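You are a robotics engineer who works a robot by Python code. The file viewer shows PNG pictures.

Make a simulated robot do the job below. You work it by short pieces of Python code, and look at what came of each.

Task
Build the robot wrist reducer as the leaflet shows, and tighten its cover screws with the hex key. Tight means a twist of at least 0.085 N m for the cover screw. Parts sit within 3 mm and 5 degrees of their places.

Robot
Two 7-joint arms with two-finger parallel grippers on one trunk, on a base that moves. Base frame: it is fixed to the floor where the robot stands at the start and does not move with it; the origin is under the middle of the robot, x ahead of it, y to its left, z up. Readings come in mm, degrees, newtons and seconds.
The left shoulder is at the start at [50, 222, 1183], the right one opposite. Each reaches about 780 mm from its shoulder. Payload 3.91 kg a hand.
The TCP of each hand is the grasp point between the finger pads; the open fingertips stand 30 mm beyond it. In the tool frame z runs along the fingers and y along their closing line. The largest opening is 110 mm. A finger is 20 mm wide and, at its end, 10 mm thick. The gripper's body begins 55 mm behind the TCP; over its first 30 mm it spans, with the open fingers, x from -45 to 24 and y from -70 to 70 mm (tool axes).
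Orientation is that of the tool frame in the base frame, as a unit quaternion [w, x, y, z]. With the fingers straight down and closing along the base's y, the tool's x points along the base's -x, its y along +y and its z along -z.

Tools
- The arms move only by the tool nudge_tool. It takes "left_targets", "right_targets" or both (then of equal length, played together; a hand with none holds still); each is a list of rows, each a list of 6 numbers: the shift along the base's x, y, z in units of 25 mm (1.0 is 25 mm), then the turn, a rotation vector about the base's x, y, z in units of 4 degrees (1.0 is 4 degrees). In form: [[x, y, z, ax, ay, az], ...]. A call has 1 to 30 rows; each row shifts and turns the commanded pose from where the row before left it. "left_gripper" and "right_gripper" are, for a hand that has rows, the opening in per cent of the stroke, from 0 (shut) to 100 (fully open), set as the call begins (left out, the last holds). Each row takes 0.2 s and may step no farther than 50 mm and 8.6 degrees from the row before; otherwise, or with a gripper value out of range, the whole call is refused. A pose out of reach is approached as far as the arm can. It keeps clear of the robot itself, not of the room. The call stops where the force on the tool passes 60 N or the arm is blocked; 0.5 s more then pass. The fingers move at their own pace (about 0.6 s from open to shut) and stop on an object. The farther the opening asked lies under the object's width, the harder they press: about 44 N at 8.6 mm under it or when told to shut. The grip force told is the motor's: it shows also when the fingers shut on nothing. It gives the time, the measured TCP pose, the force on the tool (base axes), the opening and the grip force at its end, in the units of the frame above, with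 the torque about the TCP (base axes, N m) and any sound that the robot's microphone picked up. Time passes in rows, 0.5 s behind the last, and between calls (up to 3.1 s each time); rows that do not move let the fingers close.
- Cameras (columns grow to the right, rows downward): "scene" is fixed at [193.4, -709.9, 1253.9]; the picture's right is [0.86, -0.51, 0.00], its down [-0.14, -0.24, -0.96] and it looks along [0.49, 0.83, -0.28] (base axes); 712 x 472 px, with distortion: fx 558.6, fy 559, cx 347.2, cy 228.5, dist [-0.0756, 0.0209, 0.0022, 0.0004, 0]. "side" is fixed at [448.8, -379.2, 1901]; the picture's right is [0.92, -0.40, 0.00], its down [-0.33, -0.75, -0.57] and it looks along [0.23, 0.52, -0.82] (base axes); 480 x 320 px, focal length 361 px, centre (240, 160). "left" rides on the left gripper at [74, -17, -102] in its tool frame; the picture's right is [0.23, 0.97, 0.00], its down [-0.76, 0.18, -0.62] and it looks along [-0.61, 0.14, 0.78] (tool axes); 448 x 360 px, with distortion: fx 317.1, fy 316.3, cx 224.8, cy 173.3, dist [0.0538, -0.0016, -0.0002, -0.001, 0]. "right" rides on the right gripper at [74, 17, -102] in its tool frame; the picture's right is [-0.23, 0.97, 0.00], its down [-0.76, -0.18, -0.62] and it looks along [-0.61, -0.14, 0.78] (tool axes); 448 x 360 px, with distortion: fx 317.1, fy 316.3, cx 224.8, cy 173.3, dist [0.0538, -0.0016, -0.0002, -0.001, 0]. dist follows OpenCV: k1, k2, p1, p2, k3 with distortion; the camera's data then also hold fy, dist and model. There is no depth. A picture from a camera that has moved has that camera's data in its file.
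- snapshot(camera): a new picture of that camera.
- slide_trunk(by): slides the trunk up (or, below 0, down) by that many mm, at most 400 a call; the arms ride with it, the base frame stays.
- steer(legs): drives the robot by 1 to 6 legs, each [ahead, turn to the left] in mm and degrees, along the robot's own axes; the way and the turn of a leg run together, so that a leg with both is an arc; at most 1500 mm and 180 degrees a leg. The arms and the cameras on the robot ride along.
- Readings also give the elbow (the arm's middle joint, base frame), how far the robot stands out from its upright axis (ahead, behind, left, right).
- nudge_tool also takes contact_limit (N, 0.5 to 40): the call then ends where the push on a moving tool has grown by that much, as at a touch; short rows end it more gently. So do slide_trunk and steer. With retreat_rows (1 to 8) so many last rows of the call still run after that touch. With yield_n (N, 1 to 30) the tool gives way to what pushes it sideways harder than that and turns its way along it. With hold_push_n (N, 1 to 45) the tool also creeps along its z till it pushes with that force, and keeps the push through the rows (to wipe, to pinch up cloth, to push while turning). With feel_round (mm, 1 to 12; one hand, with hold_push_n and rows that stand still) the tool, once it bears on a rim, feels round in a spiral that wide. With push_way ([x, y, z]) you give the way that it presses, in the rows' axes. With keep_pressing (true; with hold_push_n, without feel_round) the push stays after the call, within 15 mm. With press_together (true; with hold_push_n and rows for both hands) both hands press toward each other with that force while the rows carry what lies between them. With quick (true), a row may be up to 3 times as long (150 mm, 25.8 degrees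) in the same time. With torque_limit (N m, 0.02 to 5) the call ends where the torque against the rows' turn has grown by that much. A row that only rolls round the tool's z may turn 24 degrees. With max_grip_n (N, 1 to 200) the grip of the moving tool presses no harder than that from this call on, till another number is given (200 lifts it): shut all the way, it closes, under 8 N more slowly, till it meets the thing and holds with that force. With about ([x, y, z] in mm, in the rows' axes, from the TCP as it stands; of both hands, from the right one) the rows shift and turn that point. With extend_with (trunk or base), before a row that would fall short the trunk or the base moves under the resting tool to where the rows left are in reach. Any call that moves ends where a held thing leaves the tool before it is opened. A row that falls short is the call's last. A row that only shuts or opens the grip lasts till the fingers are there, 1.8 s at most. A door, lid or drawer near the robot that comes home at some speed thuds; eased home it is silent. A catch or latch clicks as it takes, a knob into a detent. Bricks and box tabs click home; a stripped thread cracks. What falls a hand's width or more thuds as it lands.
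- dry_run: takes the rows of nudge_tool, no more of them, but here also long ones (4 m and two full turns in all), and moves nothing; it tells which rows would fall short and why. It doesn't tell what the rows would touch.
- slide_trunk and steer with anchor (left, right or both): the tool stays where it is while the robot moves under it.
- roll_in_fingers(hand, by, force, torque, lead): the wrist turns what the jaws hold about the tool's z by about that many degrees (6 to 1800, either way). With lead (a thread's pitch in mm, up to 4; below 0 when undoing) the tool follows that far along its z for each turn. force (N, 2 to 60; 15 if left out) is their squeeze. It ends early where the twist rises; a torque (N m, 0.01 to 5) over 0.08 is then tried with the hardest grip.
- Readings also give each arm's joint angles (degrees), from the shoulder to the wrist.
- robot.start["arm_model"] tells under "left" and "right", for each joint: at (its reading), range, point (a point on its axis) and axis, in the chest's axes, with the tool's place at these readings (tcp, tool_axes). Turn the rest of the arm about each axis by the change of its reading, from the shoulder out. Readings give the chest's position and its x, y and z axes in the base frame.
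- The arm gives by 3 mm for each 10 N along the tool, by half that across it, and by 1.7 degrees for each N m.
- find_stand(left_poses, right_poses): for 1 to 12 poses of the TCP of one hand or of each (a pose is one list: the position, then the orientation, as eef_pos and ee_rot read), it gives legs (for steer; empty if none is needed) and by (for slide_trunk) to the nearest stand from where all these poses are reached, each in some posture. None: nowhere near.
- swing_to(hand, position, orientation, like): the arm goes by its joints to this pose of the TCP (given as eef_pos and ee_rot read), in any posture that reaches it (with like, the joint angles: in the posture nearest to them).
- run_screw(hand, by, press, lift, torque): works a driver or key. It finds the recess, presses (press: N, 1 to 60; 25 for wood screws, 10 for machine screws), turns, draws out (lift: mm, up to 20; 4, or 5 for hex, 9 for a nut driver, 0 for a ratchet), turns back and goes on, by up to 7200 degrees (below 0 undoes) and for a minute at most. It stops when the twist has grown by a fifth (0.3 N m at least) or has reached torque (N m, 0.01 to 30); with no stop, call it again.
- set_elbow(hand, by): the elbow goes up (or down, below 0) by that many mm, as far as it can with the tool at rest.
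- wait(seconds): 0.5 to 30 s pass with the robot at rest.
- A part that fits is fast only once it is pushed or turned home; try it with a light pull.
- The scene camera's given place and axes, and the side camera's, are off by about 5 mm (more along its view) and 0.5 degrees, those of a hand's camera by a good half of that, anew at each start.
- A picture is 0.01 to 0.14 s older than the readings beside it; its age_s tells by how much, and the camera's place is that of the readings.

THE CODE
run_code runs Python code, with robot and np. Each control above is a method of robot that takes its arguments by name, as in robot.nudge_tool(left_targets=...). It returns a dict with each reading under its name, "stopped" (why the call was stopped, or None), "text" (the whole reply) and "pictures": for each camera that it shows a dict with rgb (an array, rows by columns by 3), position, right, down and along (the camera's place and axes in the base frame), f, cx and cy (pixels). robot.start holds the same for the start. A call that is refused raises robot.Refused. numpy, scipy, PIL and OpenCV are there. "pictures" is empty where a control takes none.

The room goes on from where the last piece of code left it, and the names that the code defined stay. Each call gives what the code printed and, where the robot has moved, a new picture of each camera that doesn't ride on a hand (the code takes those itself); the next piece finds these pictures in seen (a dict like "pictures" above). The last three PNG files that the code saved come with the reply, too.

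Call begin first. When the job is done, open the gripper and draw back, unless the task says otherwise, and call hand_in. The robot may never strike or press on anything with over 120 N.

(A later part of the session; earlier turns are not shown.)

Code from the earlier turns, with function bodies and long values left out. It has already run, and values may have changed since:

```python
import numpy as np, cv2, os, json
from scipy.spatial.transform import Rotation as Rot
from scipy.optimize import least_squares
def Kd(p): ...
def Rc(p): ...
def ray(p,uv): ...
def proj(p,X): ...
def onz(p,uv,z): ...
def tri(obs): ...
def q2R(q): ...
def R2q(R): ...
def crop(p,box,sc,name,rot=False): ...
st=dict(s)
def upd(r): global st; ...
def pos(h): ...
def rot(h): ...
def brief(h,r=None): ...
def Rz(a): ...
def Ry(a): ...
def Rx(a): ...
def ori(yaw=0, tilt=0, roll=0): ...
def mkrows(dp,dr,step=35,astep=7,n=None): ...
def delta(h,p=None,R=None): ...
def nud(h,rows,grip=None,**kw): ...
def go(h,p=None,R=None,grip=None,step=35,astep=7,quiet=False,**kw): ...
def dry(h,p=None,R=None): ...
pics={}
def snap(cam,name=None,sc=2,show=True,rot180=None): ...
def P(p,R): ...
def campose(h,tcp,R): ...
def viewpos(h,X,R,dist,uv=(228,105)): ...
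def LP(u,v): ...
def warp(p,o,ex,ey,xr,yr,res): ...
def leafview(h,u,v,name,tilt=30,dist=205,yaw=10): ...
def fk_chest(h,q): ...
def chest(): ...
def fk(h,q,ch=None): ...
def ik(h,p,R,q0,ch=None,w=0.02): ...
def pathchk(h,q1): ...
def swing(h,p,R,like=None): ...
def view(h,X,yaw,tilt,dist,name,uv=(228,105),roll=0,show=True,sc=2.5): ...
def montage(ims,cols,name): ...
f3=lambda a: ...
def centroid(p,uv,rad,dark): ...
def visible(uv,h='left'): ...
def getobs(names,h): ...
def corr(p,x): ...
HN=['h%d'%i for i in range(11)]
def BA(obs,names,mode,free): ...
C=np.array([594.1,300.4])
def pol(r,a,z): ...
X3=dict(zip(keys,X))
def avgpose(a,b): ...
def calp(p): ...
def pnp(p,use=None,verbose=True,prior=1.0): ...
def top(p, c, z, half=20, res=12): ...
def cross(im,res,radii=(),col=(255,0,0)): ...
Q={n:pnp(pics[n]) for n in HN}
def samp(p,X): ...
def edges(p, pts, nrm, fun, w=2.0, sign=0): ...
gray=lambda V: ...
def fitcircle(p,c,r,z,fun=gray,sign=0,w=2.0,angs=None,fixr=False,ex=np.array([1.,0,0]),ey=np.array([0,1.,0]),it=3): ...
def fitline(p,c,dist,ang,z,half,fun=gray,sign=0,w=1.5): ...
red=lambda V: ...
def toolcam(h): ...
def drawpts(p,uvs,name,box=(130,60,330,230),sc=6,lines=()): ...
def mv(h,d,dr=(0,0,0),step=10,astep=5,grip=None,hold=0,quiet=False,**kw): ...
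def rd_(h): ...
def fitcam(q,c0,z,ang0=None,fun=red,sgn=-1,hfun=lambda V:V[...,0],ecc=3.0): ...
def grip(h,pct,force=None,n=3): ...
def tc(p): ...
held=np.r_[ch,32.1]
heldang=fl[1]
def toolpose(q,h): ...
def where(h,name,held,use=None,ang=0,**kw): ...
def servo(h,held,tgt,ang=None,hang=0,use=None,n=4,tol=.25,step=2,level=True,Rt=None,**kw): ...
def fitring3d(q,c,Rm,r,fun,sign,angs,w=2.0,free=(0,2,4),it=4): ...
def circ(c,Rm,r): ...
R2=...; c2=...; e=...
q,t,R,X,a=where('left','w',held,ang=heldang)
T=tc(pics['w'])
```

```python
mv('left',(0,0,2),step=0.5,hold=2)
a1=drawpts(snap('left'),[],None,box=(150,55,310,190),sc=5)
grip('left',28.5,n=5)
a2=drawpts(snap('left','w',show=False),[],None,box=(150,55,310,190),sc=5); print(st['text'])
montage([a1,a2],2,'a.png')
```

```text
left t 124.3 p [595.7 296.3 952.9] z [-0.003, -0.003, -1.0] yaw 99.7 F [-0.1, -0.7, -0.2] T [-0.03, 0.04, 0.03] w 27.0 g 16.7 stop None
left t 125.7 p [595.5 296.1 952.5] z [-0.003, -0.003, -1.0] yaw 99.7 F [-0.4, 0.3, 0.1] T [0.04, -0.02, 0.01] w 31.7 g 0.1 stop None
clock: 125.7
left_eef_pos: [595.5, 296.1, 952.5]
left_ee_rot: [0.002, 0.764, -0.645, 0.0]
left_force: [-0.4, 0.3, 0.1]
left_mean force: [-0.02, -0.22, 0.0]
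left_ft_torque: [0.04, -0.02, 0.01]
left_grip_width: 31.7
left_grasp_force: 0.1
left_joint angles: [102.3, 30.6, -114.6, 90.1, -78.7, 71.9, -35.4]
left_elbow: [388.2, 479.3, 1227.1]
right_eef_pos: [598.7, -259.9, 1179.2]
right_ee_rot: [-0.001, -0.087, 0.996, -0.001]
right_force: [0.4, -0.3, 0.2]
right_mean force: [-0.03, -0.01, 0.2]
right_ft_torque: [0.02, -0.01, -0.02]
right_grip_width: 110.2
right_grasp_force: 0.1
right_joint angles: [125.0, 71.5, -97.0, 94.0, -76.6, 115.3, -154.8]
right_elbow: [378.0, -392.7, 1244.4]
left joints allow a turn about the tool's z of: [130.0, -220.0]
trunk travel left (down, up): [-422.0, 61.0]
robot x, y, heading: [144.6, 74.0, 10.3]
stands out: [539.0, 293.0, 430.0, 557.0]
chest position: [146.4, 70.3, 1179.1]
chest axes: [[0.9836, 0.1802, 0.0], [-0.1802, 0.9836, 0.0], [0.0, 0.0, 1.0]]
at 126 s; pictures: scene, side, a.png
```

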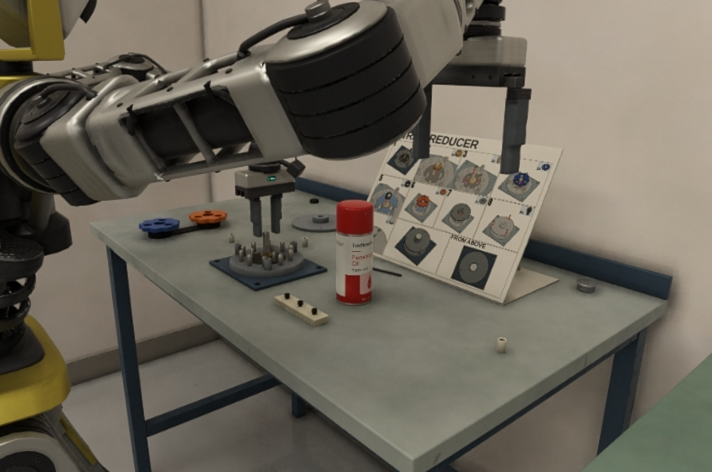

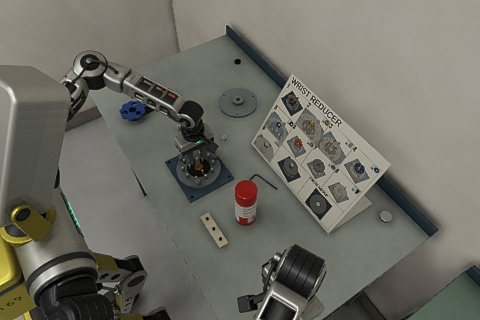

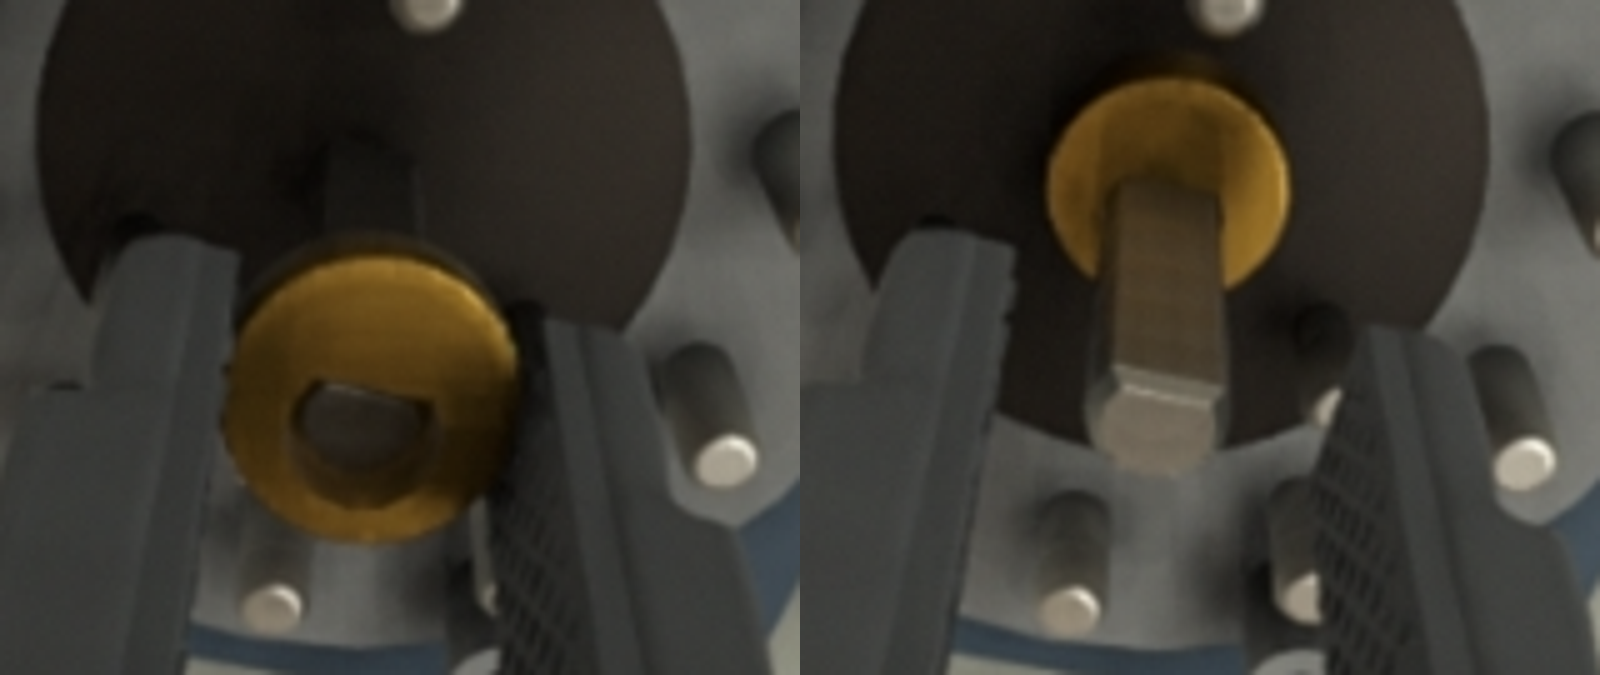

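```python
q=pnp(pics['w'])
c3,R3,e=fitring3d(q,pol(3,-80.75,885),np.eye(3),13.75,red,-1,np.arange(-80.75-120,-80.75+120,4),free=(0,1,2)); print('cam top',c3,pol(3,-80.75,885),e)
c3,R3,e=fitring3d(q,pol(0,0,875),np.eye(3),39,gray,1,np.arange(-80.75-100,-80.75+100,4),free=(0,1,2)); print('floor',c3,e)
for z in (873,874,875,876,877): print(z,fitcircle(q,C,39,z,gray,1,angs=np.arange(-80.75-100,-80.75+100,4)))
mv('left',(0,0,40),step=5)
go('left',[590,450,1000],ori(45,0),step=25,grip=45)
B1=np.array([589,503,870.])
view('left',B1,45,-15,190,'b0',show=False)
view('left',B1,45,10,180,'b1',show=False)
view('left',B1,90,0,180,'b2',show=False)
montage([cross(top(calp(pics[n]),B1,870,20,11),11,(6.5,)) for n in ('b0','b1','b2')],3,'m.png')
```

```text
pnp n 12 med 0.10 corr [ 0.17  0.96 -0.76 -0.08 -0.02  0.12] dworld [-0.26  0.2   1.19]
cam top [594.78 297.37 885.51] [594.58 297.44 885.  ] 0.09519429562081339
floor [594.45 300.19 875.85] 0.05976696582557395
873 (array([593.99, 301.33]), np.float64(39.60236126519247), np.float64(0.06691095110829082))
874 (array([594.15, 300.95]), np.float64(39.40023364573942), np.float64(0.06755691816640663))
875 (array([594.33, 300.51]), np.float64(39.16503984453405), np.float64(0.06722174061092545))
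876 (array([594.47, 300.14]), np.float64(38.970923071465094), np.float64(0.059535463019098955))
877 (array([594.65, 299.73]), np.float64(38.74473813788399), np.float64(0.05749707302058127))
left t 127.6 p [595.4 297.2 994. ] z [-0.003, -0.003, -1.0] yaw 99.7 F [0.1, 0.2, 0.4] T [0.01, 0.0, 0.0] w 31.7 g 0.1 stop None
left t 129.8 p [ 589.4  449.8 1000.6] z [0.003, -0.007, -1.0] yaw 44.9 F [0.0, -0.1, 0.3] T [0.0, 0.0, 0.02] w 49.7 g 0.1 stop None
left t 130.9 p [598.2 507.9 937.7] z [-0.185, -0.18, -0.966] yaw 44.9 F [0.2, 0.2, -1.1] T [0.02, -0.03, -0.04] w 49.7 g 0.0 stop None
b0 cam in tool [  72.95  -17.29 -103.92] [91.7, 41.7, -108.5, 53.5, -68.1, 87.8, -136.5]
left t 132.5 p [582.1 490.1 927.8] z [0.125, 0.125, -0.984] yaw 45.0 F [0.1, 0.6, 0.1] T [-0.04, 0.0, 0.04] w 49.7 g 0.2 stop None
b1 cam in tool [  74.86  -16.55 -102.75] [100.4, 53.4, -117.5, 89.8, -93.6, 67.7, -108.0]
left t 134.9 p [592.6 499.8 928.1] z [0.001, -0.001, -1.0] yaw 90.2 F [0.3, -0.7, -0.3] T [0.01, 0.0, 0.01] w 49.7 g 0.0 stop None
b2 cam in tool [  73.09  -15.94 -102.77] [96.6, 49.7, -113.0, 75.8, -81.1, 73.7, -76.5]
at 135 s; pictures: scene, side, m.png
```

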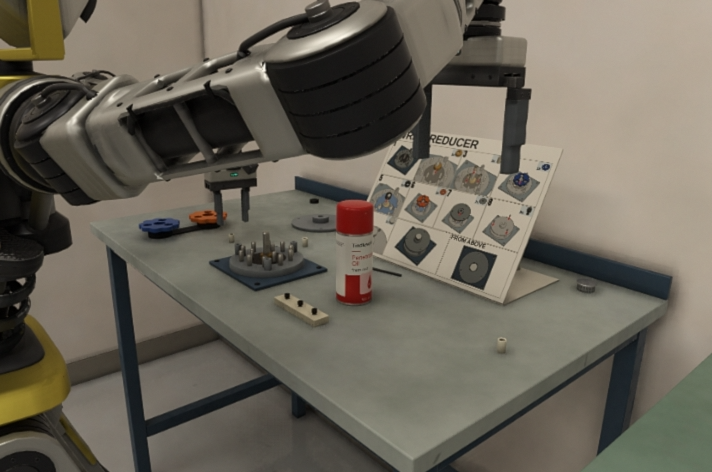

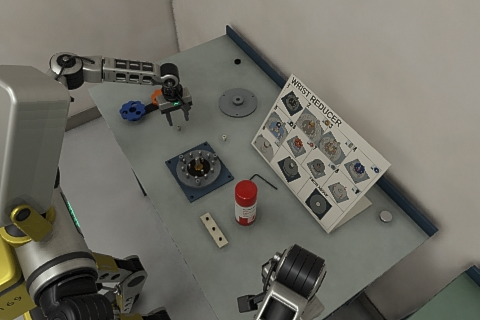

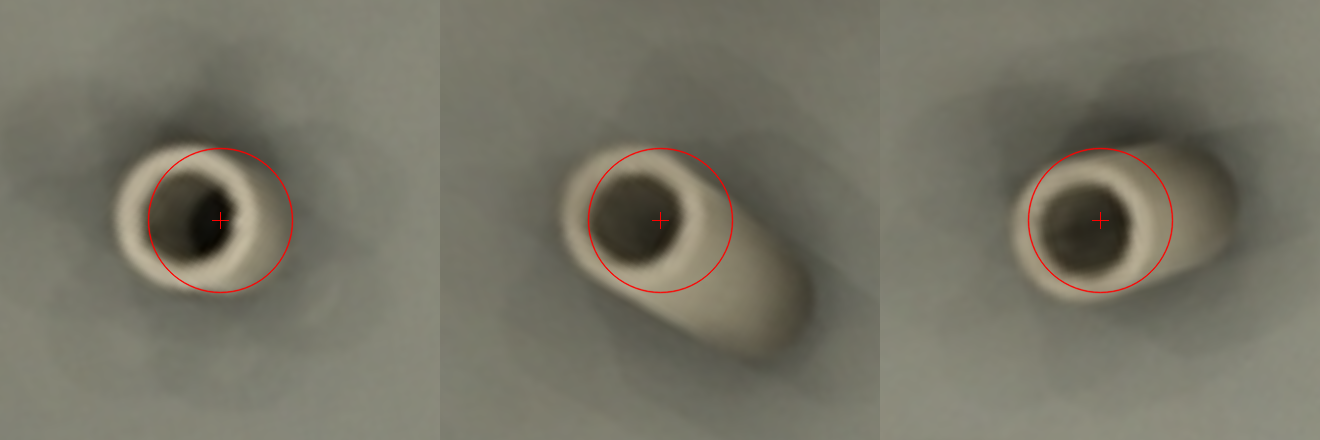

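```python
ob=[]
for n,c0 in (('b0',(589.3,505.8)),('b1',(589.2,505.2)),('b2',(588.2,504.4))):
    q=calp(pics[n]); c,r,e=fitcircle(q,c0,4.1,870,gray,1,w=1.5); print(c,r,e); ob.append((q,proj(q,np.r_[c,870])))
Xb,e=tri(ob); print(Xb,e)
def approach(h,xy,z,R,grip=None,zs=(25,),fast=15):
    # staged descent, slow and with a contact limit near the part
    go(h,[xy[0],xy[1],z+zs[0]+12],R,grip=grip,step=fast,quiet=True)
    r=go(h,[xy[0],xy[1],z+zs[0]],R,step=3,astep=2,contact_limit=3)
    return r
approach('left',Xb,889,ori(39.25,0),grip=32,zs=(18,))
def bushtop(h,c0,z=869):
    upd(robot.wait(seconds=.5)); p=snap(h,'w',show=False); q=calp(p)
    c,r,e=fitcircle(q,c0,4.1,z,gray,1,w=2.5); t,R=toolpose(q,h); print('bush',c,r,e,'tcp',t); return c,t
c,t=bushtop('left',Xb)
drawpts(pics['w'],[proj(calp(pics['w']),np.r_[c,869])],'a.png',sc=4);
```

```text
[589.2  506.06] 4.198212810437806 0.09609865173932741
[589.12 505.19] 4.177167241575742 0.10818293685740388
[588.09 504.3 ] 4.1854048923834934 0.1282499401868793
[588.76 505.15 870.13] [array([-0.2, -1.7]), array([ 0.5, -0.2]), array([-1.5,  1.2])]
left t 138.7 p [589.7 507.  908.3] z [0.0, 0.0, -1.0] yaw 39.4 F [1.5, 0.3, 0.1] T [0.0, -0.01, 0.01] w 35.4 g 0.0 stop None
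bush [589.47 505.67] 4.301637828692807 0.05430620540679287 tcp [589.52 507.59 907.04]
at 139 s; pictures: scene, side, a.png
```

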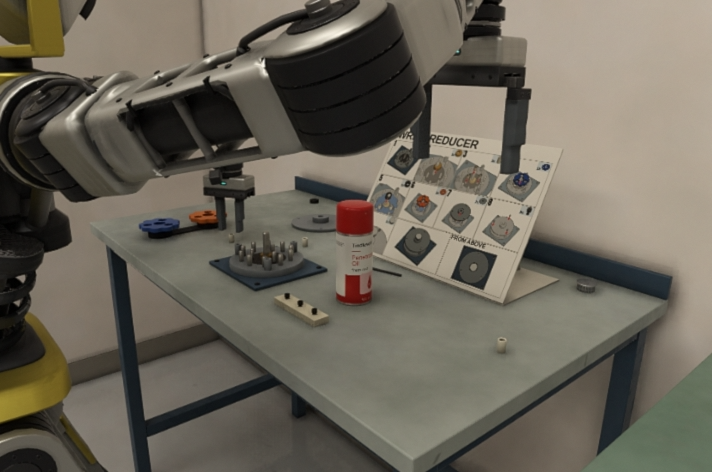

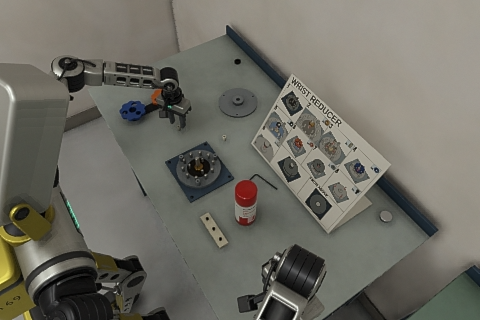

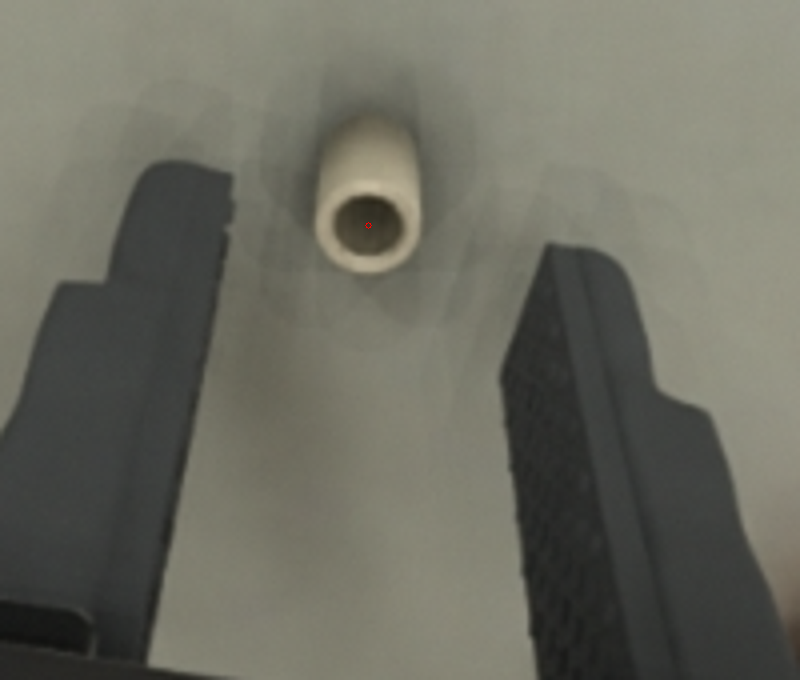

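```python
def intool(h,c0,zt,r,fun=gray,sign=1,w=2.5,angs=None,name='w'):
    p=snap(h,name,show=False); T=tc(p); c,rr,e=fitcircle(T,c0,r,zt,fun,sign,w=w,angs=angs); print('in tool',c,'r %.2f e %.2f zt %.1f'%(rr,e,zt)); return c
def tcpz(h):
    p=snap(h,'w',show=False); return toolpose(calp(p),h)[0][2]
BT=869.5
c,t=bushtop('left',c,BT)
mv('left',np.r_[c-t[:2],889-t[2]],step=1.2,contact_limit=2.5,hold=2)
zt=tcpz('left')-BT; ci=intool('left',(0,0),zt,4.2)
if abs(ci[1])>.6:
    mv('left',rot('left')@np.array([0,ci[1]*.8,0]),step=.5,hold=2); ci=intool('left',ci*[1,0],zt,4.2)
grip('left',0,7,n=10)
grip('left',0,18,n=3)
ci=intool('left',ci*[1,0],zt,4.2); a1=drawpts(pics['w'],[],None,box=(170,85,280,180),sc=6)
mv('left',(0,0,20),step=3)
ci=intool('left',ci,zt,4.2); T=tc(pics['w']); a2=drawpts(pics['w'],[],None,box=(170,85,280,180),sc=6,lines=[proj(T,circ(np.r_[ci,zt+dz],np.eye(3),6.5)) for dz in(0,19)])
montage([a1,a2],2,'a.png')
```

```text
bush [589.3  505.36] 4.277255763938786 0.06013059143186261 tcp [589.52 507.54 907.04]
left t 143.5 p [589.6 504.1 891.2] z [0.0, 0.0, -1.0] yaw 39.4 F [-0.1, 0.5, -0.5] T [0.01, -0.03, -0.02] w 35.4 g 0.0 stop None
in tool [-0.17  0.51] r 4.35 e 0.11 zt 21.4
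left t 147.3 p [589.6 504.1 891.2] z [0.0, 0.0, -1.0] yaw 39.4 F [-0.2, 0.1, 0.3] T [0.02, -0.02, 0.02] w 12.9 g 5.4 stop None
left t 148.0 p [589.6 504.1 891.2] z [0.0, 0.0, -1.0] yaw 39.4 F [0.4, 0.1, -1.1] T [-0.01, 0.01, -0.03] w 12.0 g 15.6 stop None
in tool [-0.34 -0.15] r 4.25 e 0.17 zt 21.4
left t 149.8 p [590.  504.9 911.1] z [0.001, -0.002, -1.0] yaw 39.4 F [1.1, 0.3, -0.8] T [-0.02, -0.02, -0.02] w 12.0 g 16.1 stop None
in tool [-0.51 -0.43] r 4.37 e 0.19 zt 21.4
at 150 s; pictures: scene, side, a.png
```

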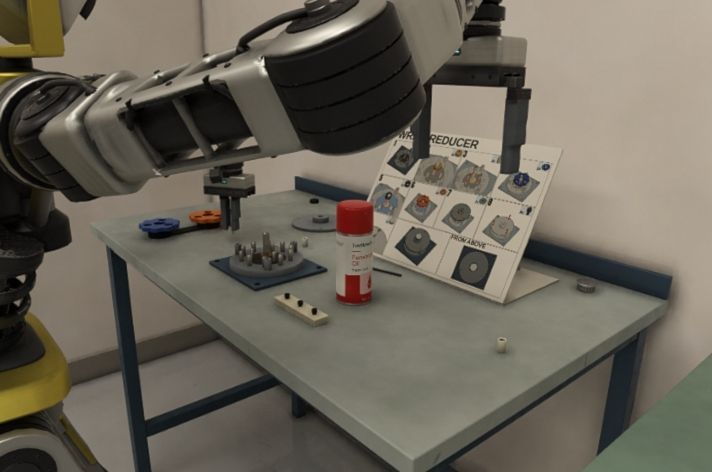

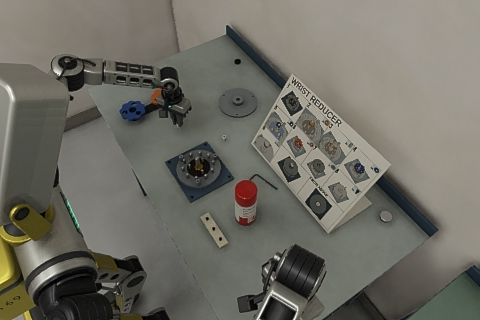

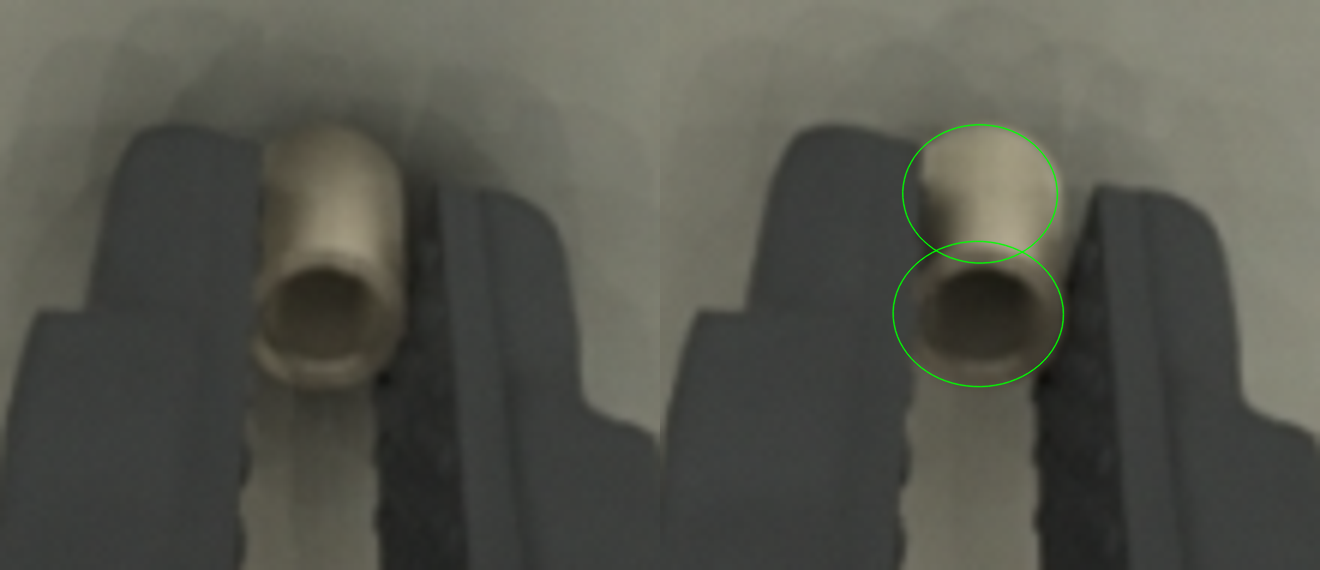

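```python
def servo(h,held,tgt,ang=None,hang=0,use=None,n=4,tol=.3,step=2,level=True,gain=.7,**kw):
    for i in range(n+1):
        q,t,R,X,a=where(h,'w',held,use,hang,verbose=False,**kw)
        d=np.array(tgt)-X; dr=np.zeros(3)
        if ang is not None: dr[2]=(ang-a+180)%360-180
        if level:
            tl=np.degrees(np.cross(R[:,2],[0,0,-1.]))
            if np.linalg.norm(tl)>.45: dr+=tl*.8
        if (np.linalg.norm(d[:2])<tol and abs(d[2])<1 and abs(dr[2])<.6) or i==n: break
        if np.linalg.norm(d)<2: d=d*gain
        r=mv(h,d,dr,step=step,astep=1,hold=2,quiet=True,contact_limit=3,about=[float(v) for v in R@held])
        if r['stopped']: print(r['stopped']); break
    print('n pts',len(q.get('ob',[])),'err',X-tgt)
    return q,t,R,X,a
held=np.array([-.25,0,40.5])
go('left',[590,505,990],None,step=20,quiet=True)
tg=X3['oC']
go('left',[tg[0],tg[1],990],ori(39.25,0),step=25)
go('left',[tg[0],tg[1],955],ori(39.25,0),step=4,contact_limit=3)
q,t,R,X,a=servo('left',held,[tg[0],tg[1],898])
drawpts(q,[o[2] for o in q['ob']],'a.png',box=(60,0,400,240),sc=4);
```

```text
left t 153.1 p [615.8 319.2 992.1] z [-0.002, -0.001, -1.0] yaw 39.5 F [1.2, -0.8, -1.1] T [-0.01, -0.04, -0.02] w 12.0 g 15.8 stop None
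left t 155.4 p [616.7 318.3 954. ] z [0.004, 0.006, -1.0] yaw 39.3 F [0.1, -0.4, 0.4] T [0.01, -0.02, -0.01] w 12.0 g 15.6 stop None
tcp [616.17 318.57 954.05] read [616.7 318.3 954. ] held [616.47 318.94 913.55] tilt [0.15 0.3 ] dir -140.98
tcp [616.34 316.81 940.2 ] read [617.1 318.6 939.8] held [616.49 317.22 899.7 ] tilt [-0.06  0.36] dir -140.88
tcp [616.23 318.71 938.63] read [617.2 319.3 937.5] held [616.31 319.06 898.13] tilt [-0.15  0.28] dir -140.86
tcp [615.77 317.81 938.65] read [617.4 318.1 938.6] held [615.83 318.18 898.15] tilt [-0.18  0.3 ] dir -140.87
tcp [615.77 317.76 938.69] read [617.4 318.1 938.7] held [615.84 318.13 898.19] tilt [-0.17  0.29] dir -140.87
n pts 9 err [-0.44 -0.4   0.19]
at 160 s; pictures: scene, side, a.png
```

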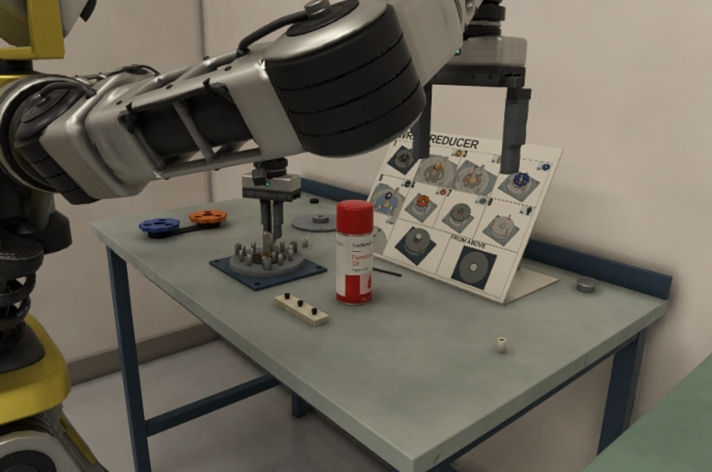

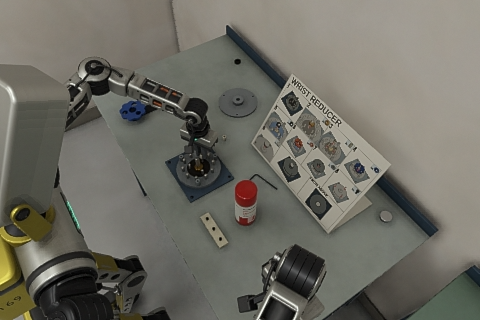

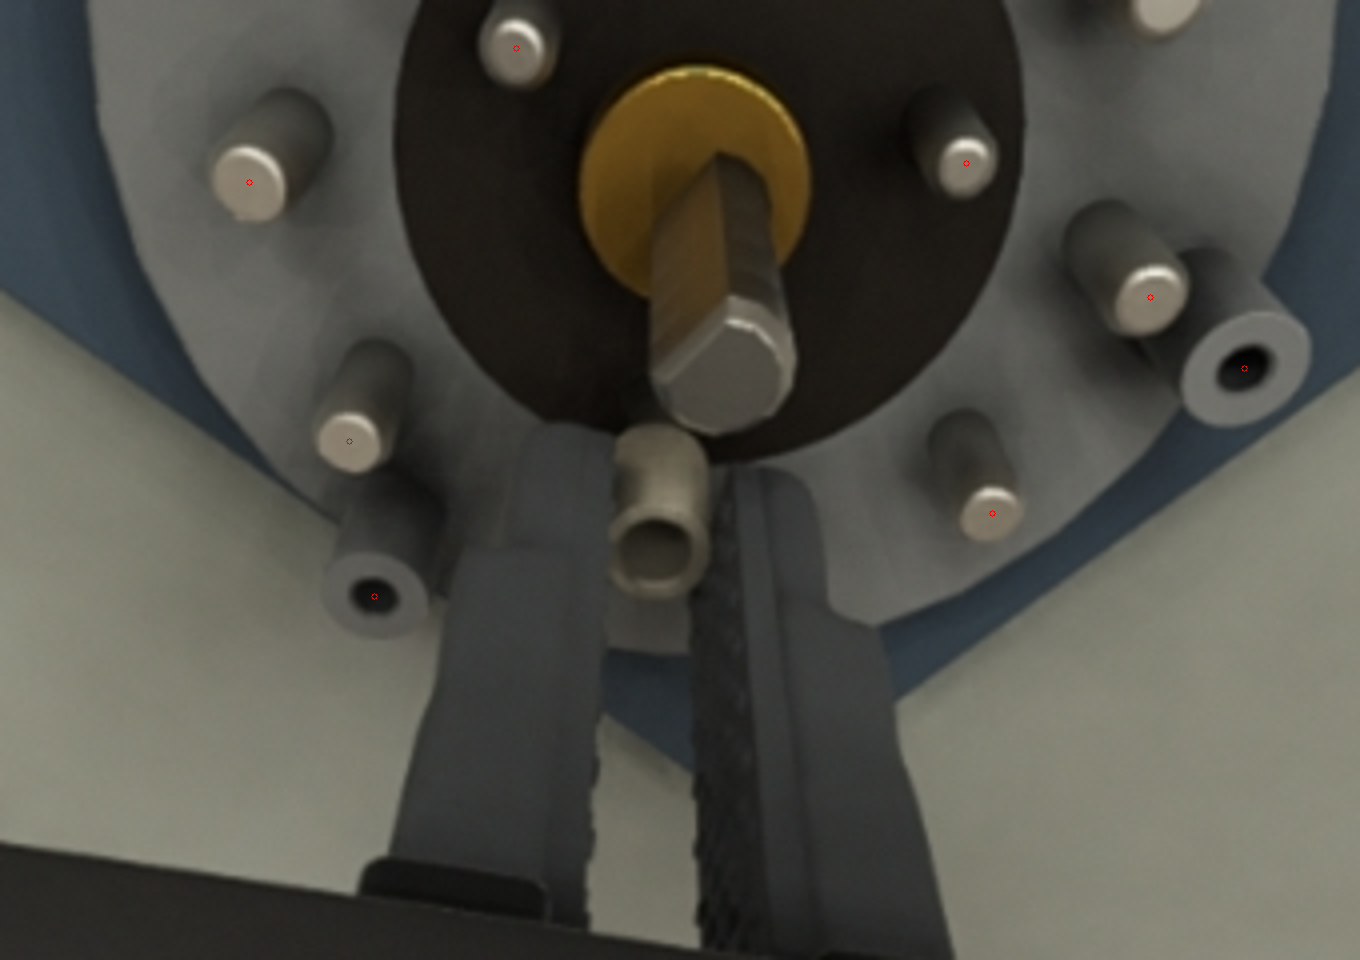

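```python
r=mv('left',(0.1,0.1,-7),step=0.6,contact_limit=3,hold=2)
q,t,R,X,a=where('left','w',held,verbose=False); a1=drawpts(q,[],None,box=(170,85,280,180),sc=6)
if not r['stopped']:
    r=mv('left',(0,0,-14),step=0.8,contact_limit=4,hold=2)
    q,t,R,X,a=where('left','w',held,verbose=False)
a2=drawpts(q,[],None,box=(170,85,280,180),sc=6); montage([a1,a2],2,'a.png')
```

```text
left t 163.4 p [617.1 318.9 931.5] z [-0.001, 0.008, -1.0] yaw 39.2 F [-0.3, 2.0, 0.1] T [0.04, -0.01, 0.03] w 12.0 g 15.5 stop stopped in row 14 (left hand): the force on the tool changed by as much as was asked; the commanded pose now lies on the row's line, as far along as the tool got
tcp [616.82 318.45 931.82] read [617.1 318.9 931.5] held [616.9  318.9  891.32] tilt [-0.16  0.41] dir -140.90
at 163 s; pictures: scene, side, a.png
```

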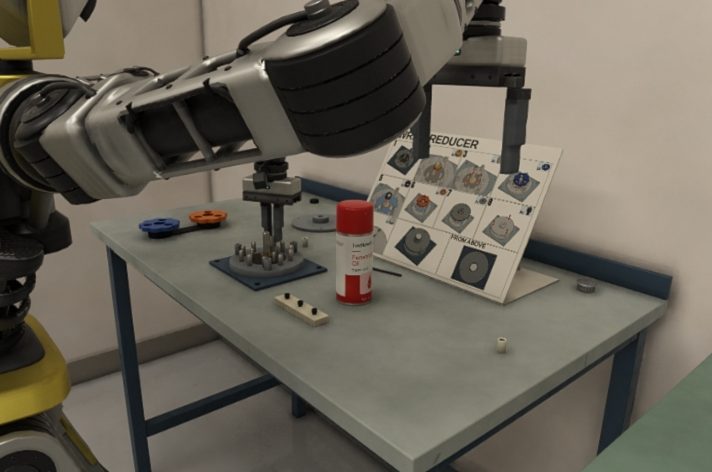

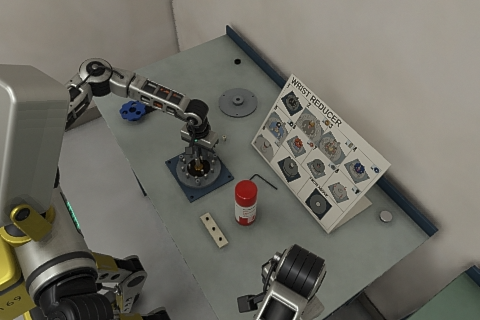

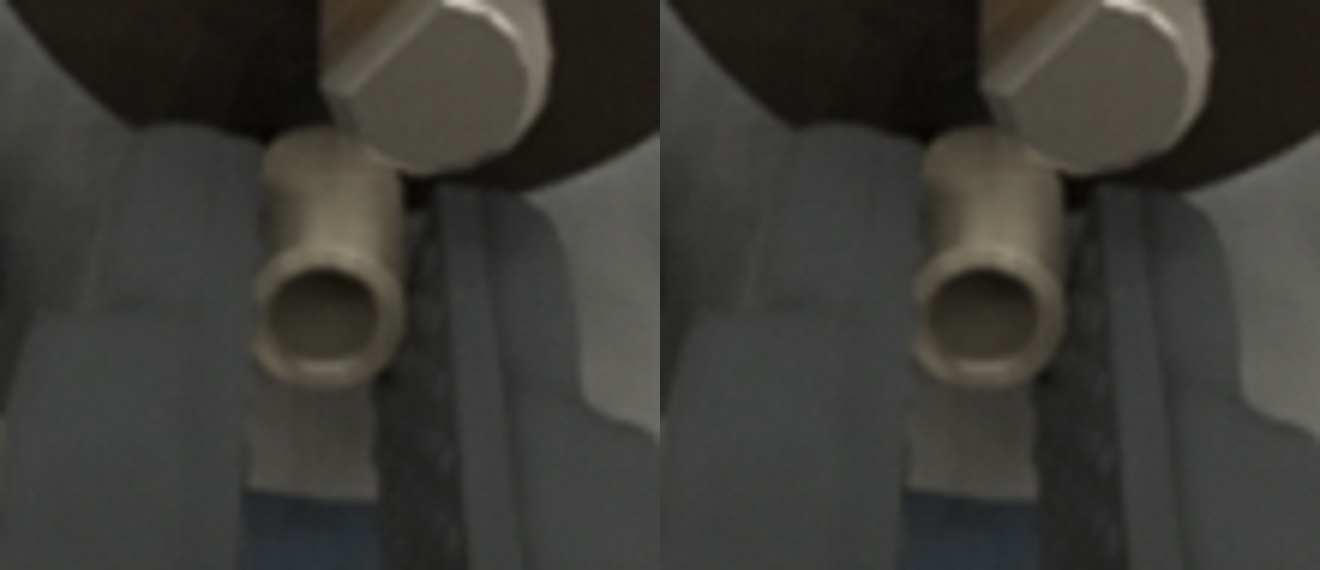

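```python
r=mv('left',(0,0.5,-6),step=0.6,contact_limit=5,hold=2)
q,t,R,X,a=where('left','w',held,verbose=False); a1=drawpts(q,[],None,box=(170,85,280,180),sc=6)
if not r['stopped']:
    r=mv('left',(0,0,-8),step=0.8,contact_limit=5,hold=2)
    q,t,R,X,a=where('left','w',held,verbose=False)
a2=drawpts(q,[],None,box=(170,85,280,180),sc=6); montage([a1,a2],2,'a.png')
```

```text
left t 166.2 p [618.5 318.9 927. ] z [0.002, 0.007, -1.0] yaw 39.2 F [0.6, 0.2, -0.2] T [-0.02, 0.04, 0.0] w 12.0 g 15.7 stop None
tcp [617.   318.69 926.75] read [618.5 318.9 927. ] held [617.11 319.11 886.25] tilt [-0.12  0.37] dir -140.89
left t 168.8 p [617.  317.6 919.1] z [0.001, 0.009, -1.0] yaw 39.2 F [0.5, 2.5, 0.1] T [0.06, -0.04, 0.02] w 12.0 g 15.9 stop None
tcp [616.65 318.74 918.66] read [617.  317.6 919.1] held [616.87 319.21 878.16] tilt [0.04 0.45] dir -140.77
at 169 s; pictures: scene, side, a.png
```

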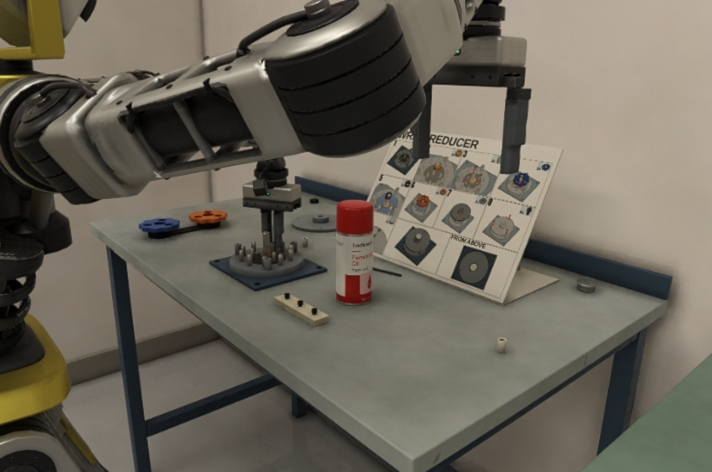

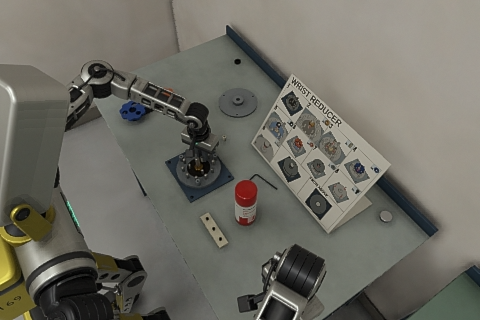

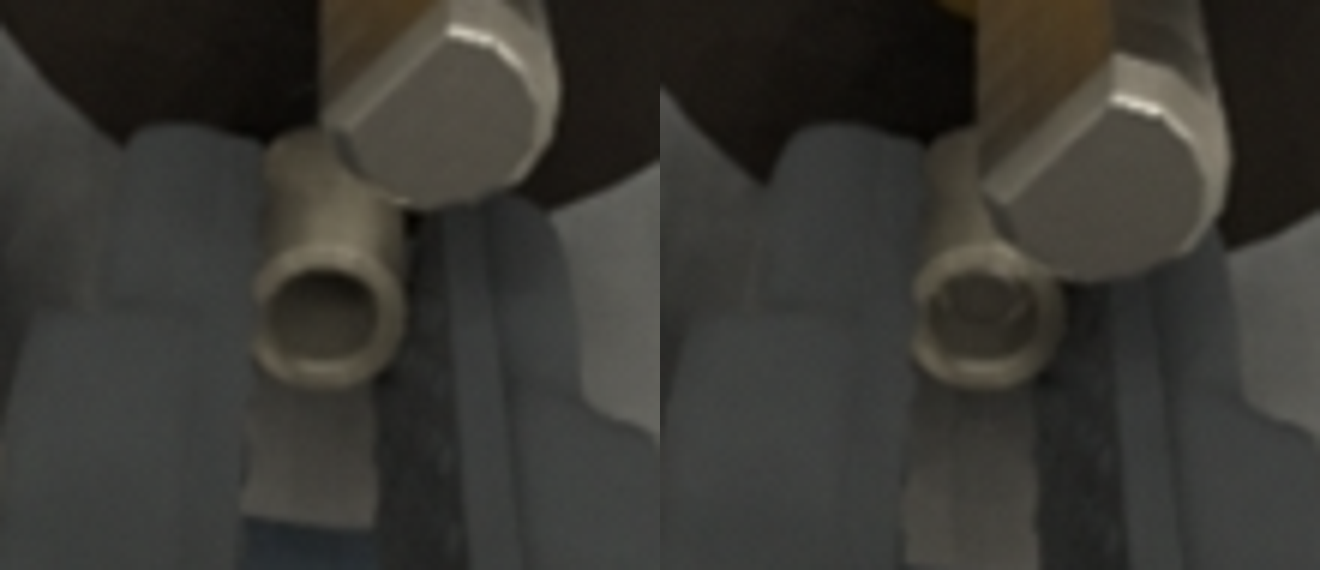

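```python
r=mv('left',(0,0.3,-4),step=0.5,contact_limit=4,hold=2)
q,t,R,X,a=where('left','w',held,verbose=False)
grip('left',17,n=4)
q,t,R,X,a=where('left','w1',held,verbose=False); a1=drawpts(q,[proj(q,X3['oC'])],None,box=(170,85,280,180),sc=6,lines=[proj(q,circ(X3['oC'],np.eye(3),6.5))])
mv('left',(0,0,22),step=2)
q,t,R,X,a=where('left','w2',held,verbose=False); a2=drawpts(q,[proj(q,X3['oC'])],None,box=(170,65,280,160),sc=6,lines=[proj(q,circ(X3['oC'],np.eye(3),6.5))]); montage([a1,a2],2,'a.png')
mv('left',(0,0,50),step=10);
```

```text
left t 171.2 p [617.6 318.2 914.4] z [0.001, 0.009, -1.0] yaw 39.2 F [-0.4, 3.1, 0.4] T [0.06, 0.04, -0.01] w 12.0 g 16.2 stop None
tcp [616.92 318.77 914.86] read [617.6 318.2 914.4] held [617.02 319.21 874.36] tilt [-0.13  0.4 ] dir -140.81
left t 172.4 p [617.9 318.4 912.9] z [0.001, 0.009, -1.0] yaw 39.2 F [0.1, -0.5, -0.2] T [-0.05, 0.0, 0.0] w 19.2 g 0.1 stop None
tcp [617.67 318.21 914.81] read [617.9 318.4 912.9] held [617.85 318.66 874.31] tilt [-0.02  0.41] dir -140.90
left t 174.9 p [618.6 318.1 936.2] z [0.001, 0.009, -1.0] yaw 39.2 F [0.3, -0.4, 0.9] T [-0.01, 0.01, 0.0] w 19.2 g 0.1 stop None
tcp [617.54 318.38 936.57] read [618.6 318.1 936.2] held [617.62 318.84 896.07] tilt [-0.17  0.43] dir -140.84
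left t 176.3 p [616.9 318.3 987. ] z [0.001, 0.009, -1.0] yaw 39.2 F [0.0, -0.2, -0.1] T [0.01, 0.0, -0.02] w 19.2 g 0.1 stop None
at 176 s; pictures: scene, side, a.png
```

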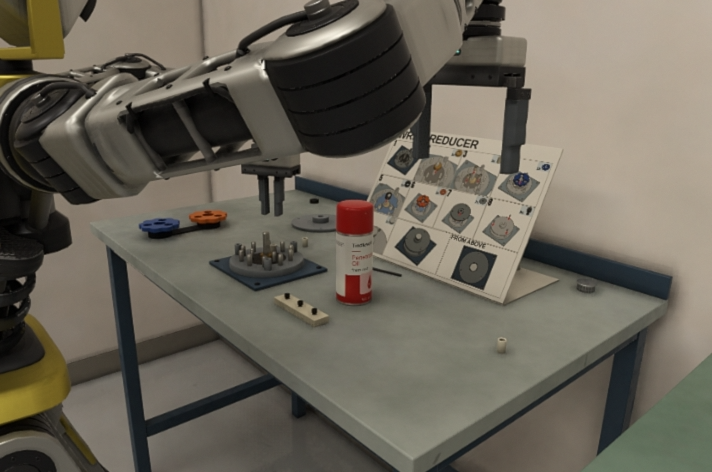

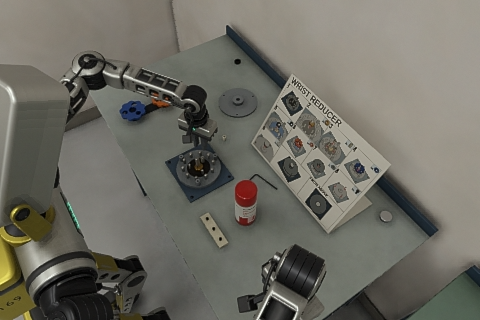

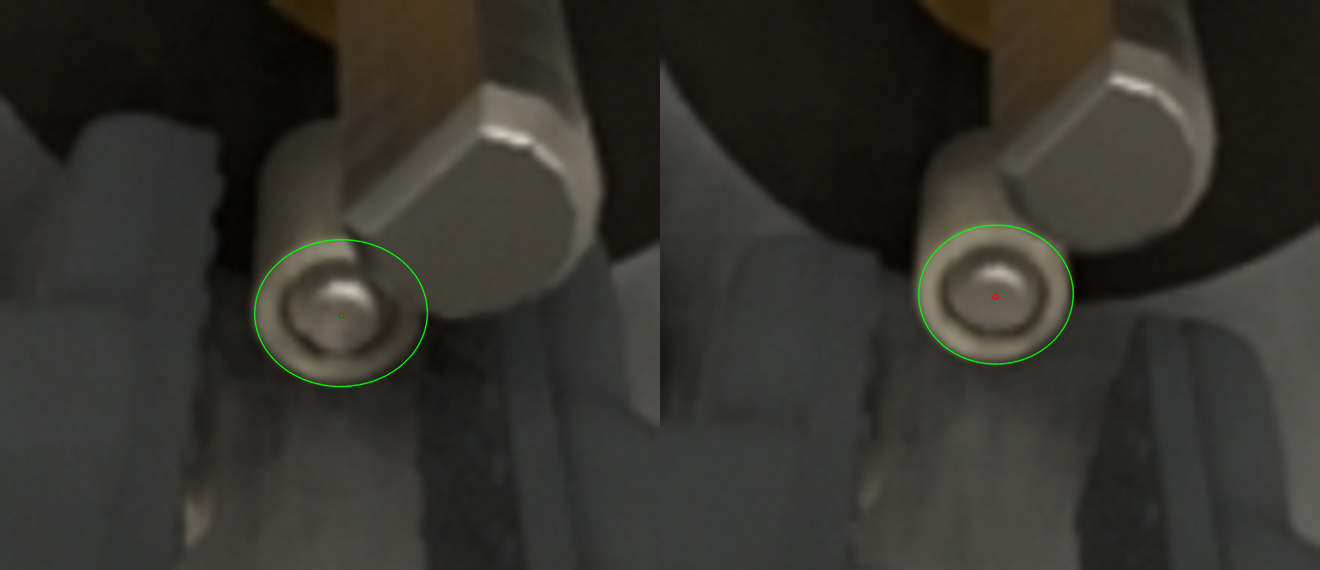

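```python
ob=[]
for n in ('h0','h2','h6','h7','h9'):
    q=Q[n]; uv=proj(q,[731,402,870]); z=(np.array([731,402,870])-q['position'])@q['along']
    c=centroid(q,uv,6.0*317/z,True); print(n,uv,c)
    if c is not None: ob.append((q,c))
print(tri(ob))
ob=[]
for n in ('h0','h1','h7','h9','h10','h6'):
    q=Q[n]; uv=proj(q,[589,505,870]); z=(np.array([589,505,870])-q['position'])@q['along']
    c=centroid(q,uv,6.0*317/z,True); print(n,uv,c)
    if c is not None: ob.append((q,c))
print(tri(ob))
print(dry('left',[730,402,930],ori(99.25,0)))
```

```text
h0 [256.95 237.47] None
h2 [131.19 218.94] None
h6 [153.44 187.9 ] None
h7 [258.75 196.18] None
h9 [254.7  227.71] None
Traceback (most recent call last):
  File "code42", line 7, in <module>
    print(tri(ob))
          ~~~^^^^
  File "code2", line 23, in tri
    X=np.linalg.solve(A,b)
numpy.linalg.LinAlgError: Singular matrix
at 176 s; pictures: none, as the robot has not moved
```

```python
Xa,e=tri([(Q['h0'],f3((753,697))),(Q['h2'],f3((396,636)))]); print(Xa,e)
Xb,e=tri([(Q['h0'],f3((1275,526))),(Q['h1'],f3((1313,556)))]); print(Xb,e)
def tri_dark(X0,names,rad=6.0):
    ob=[]
    for n in names:
        q=Q[n]; uv=proj(q,X0); z=(X0-q['position'])@q['along']
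        c=centroid(q,uv,rad*317/z,True) if 5<uv[0]<443 and 5<uv[1]<250 else None
        if c is not None and np.linalg.norm(c-uv)<2: ob.append((q,c))
    return tri(ob) if len(ob)>1 else None
print(tri_dark(Xa,HN)); print(tri_dark(np.array([589,505.3,870.5]),('h0','h1','h7','h9','h10','h6')))
print(dry('left',[Xa[0],Xa[1],930],ori(99.25,0)))
```

```text
[724.49 390.93 871.32] [array([0.1, 0.2]), array([ 0.1, -0.2])]
[588.37 501.46 872.14] [array([-0.2, -0.1]), array([0.3, 0. ])]
(array([723.77, 390.27, 872.66]), [array([0. , 0.1]), array([0.3, 0.1]), array([-0. , -0.1]), array([-0.1, -0. ]), array([-0. ,  0.1])])
(array([588.23, 501.39, 872.37]), [array([-0.1, -0.1]), array([-0.3, -0.2]), array([0.1, 0.1]), array([0.5, 0.1]), array([ 0., -0.])])
every row is in reach
at 176 s; pictures: scene, side
```

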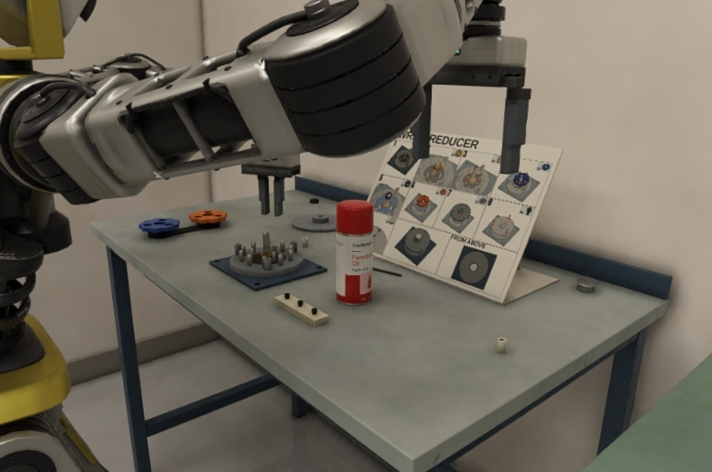

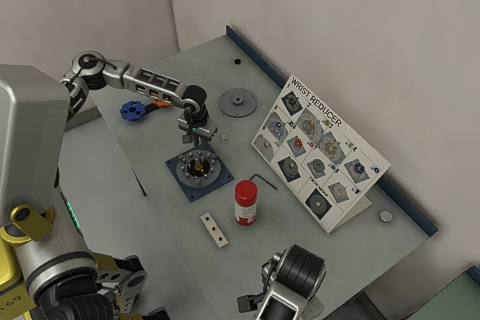

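```python
cal=[((600,300,965),10,0),((560,290,1040),10,0),((520,280,1130),10,0),((480,270,1220),10,0),((520,380,1130),10,0),((520,180,1130),10,0),((430,280,1130),10,0),((600,280,1130),10,0),
     ((620,220,1130),100,0),((620,160,1200),100,0),((610,270,1040),100,0),((600,295,975),100,0)]
for i,(p_,y_,t_) in enumerate(cal):
    d=dry('left',p_,ori(y_,t_))
    if 'every' not in d: print(i,d); continue
    if i==0: go('left',[600,300,990],ori(10,0),grip=100,step=20,quiet=True)
    go('left',p_,ori(y_,t_),step=20 if p_[2]>1000 else 5,quiet=True); upd(robot.wait(seconds=1)); snap('left','c%d'%i,show=False)
CN=[n for n in ['c%d'%i for i in range(12)] if n in pics]
montage([pics[n]['rgb'][:260] for n in CN],4,'m.png')
```

```text
at 214 s; pictures: scene, side, m.png
```

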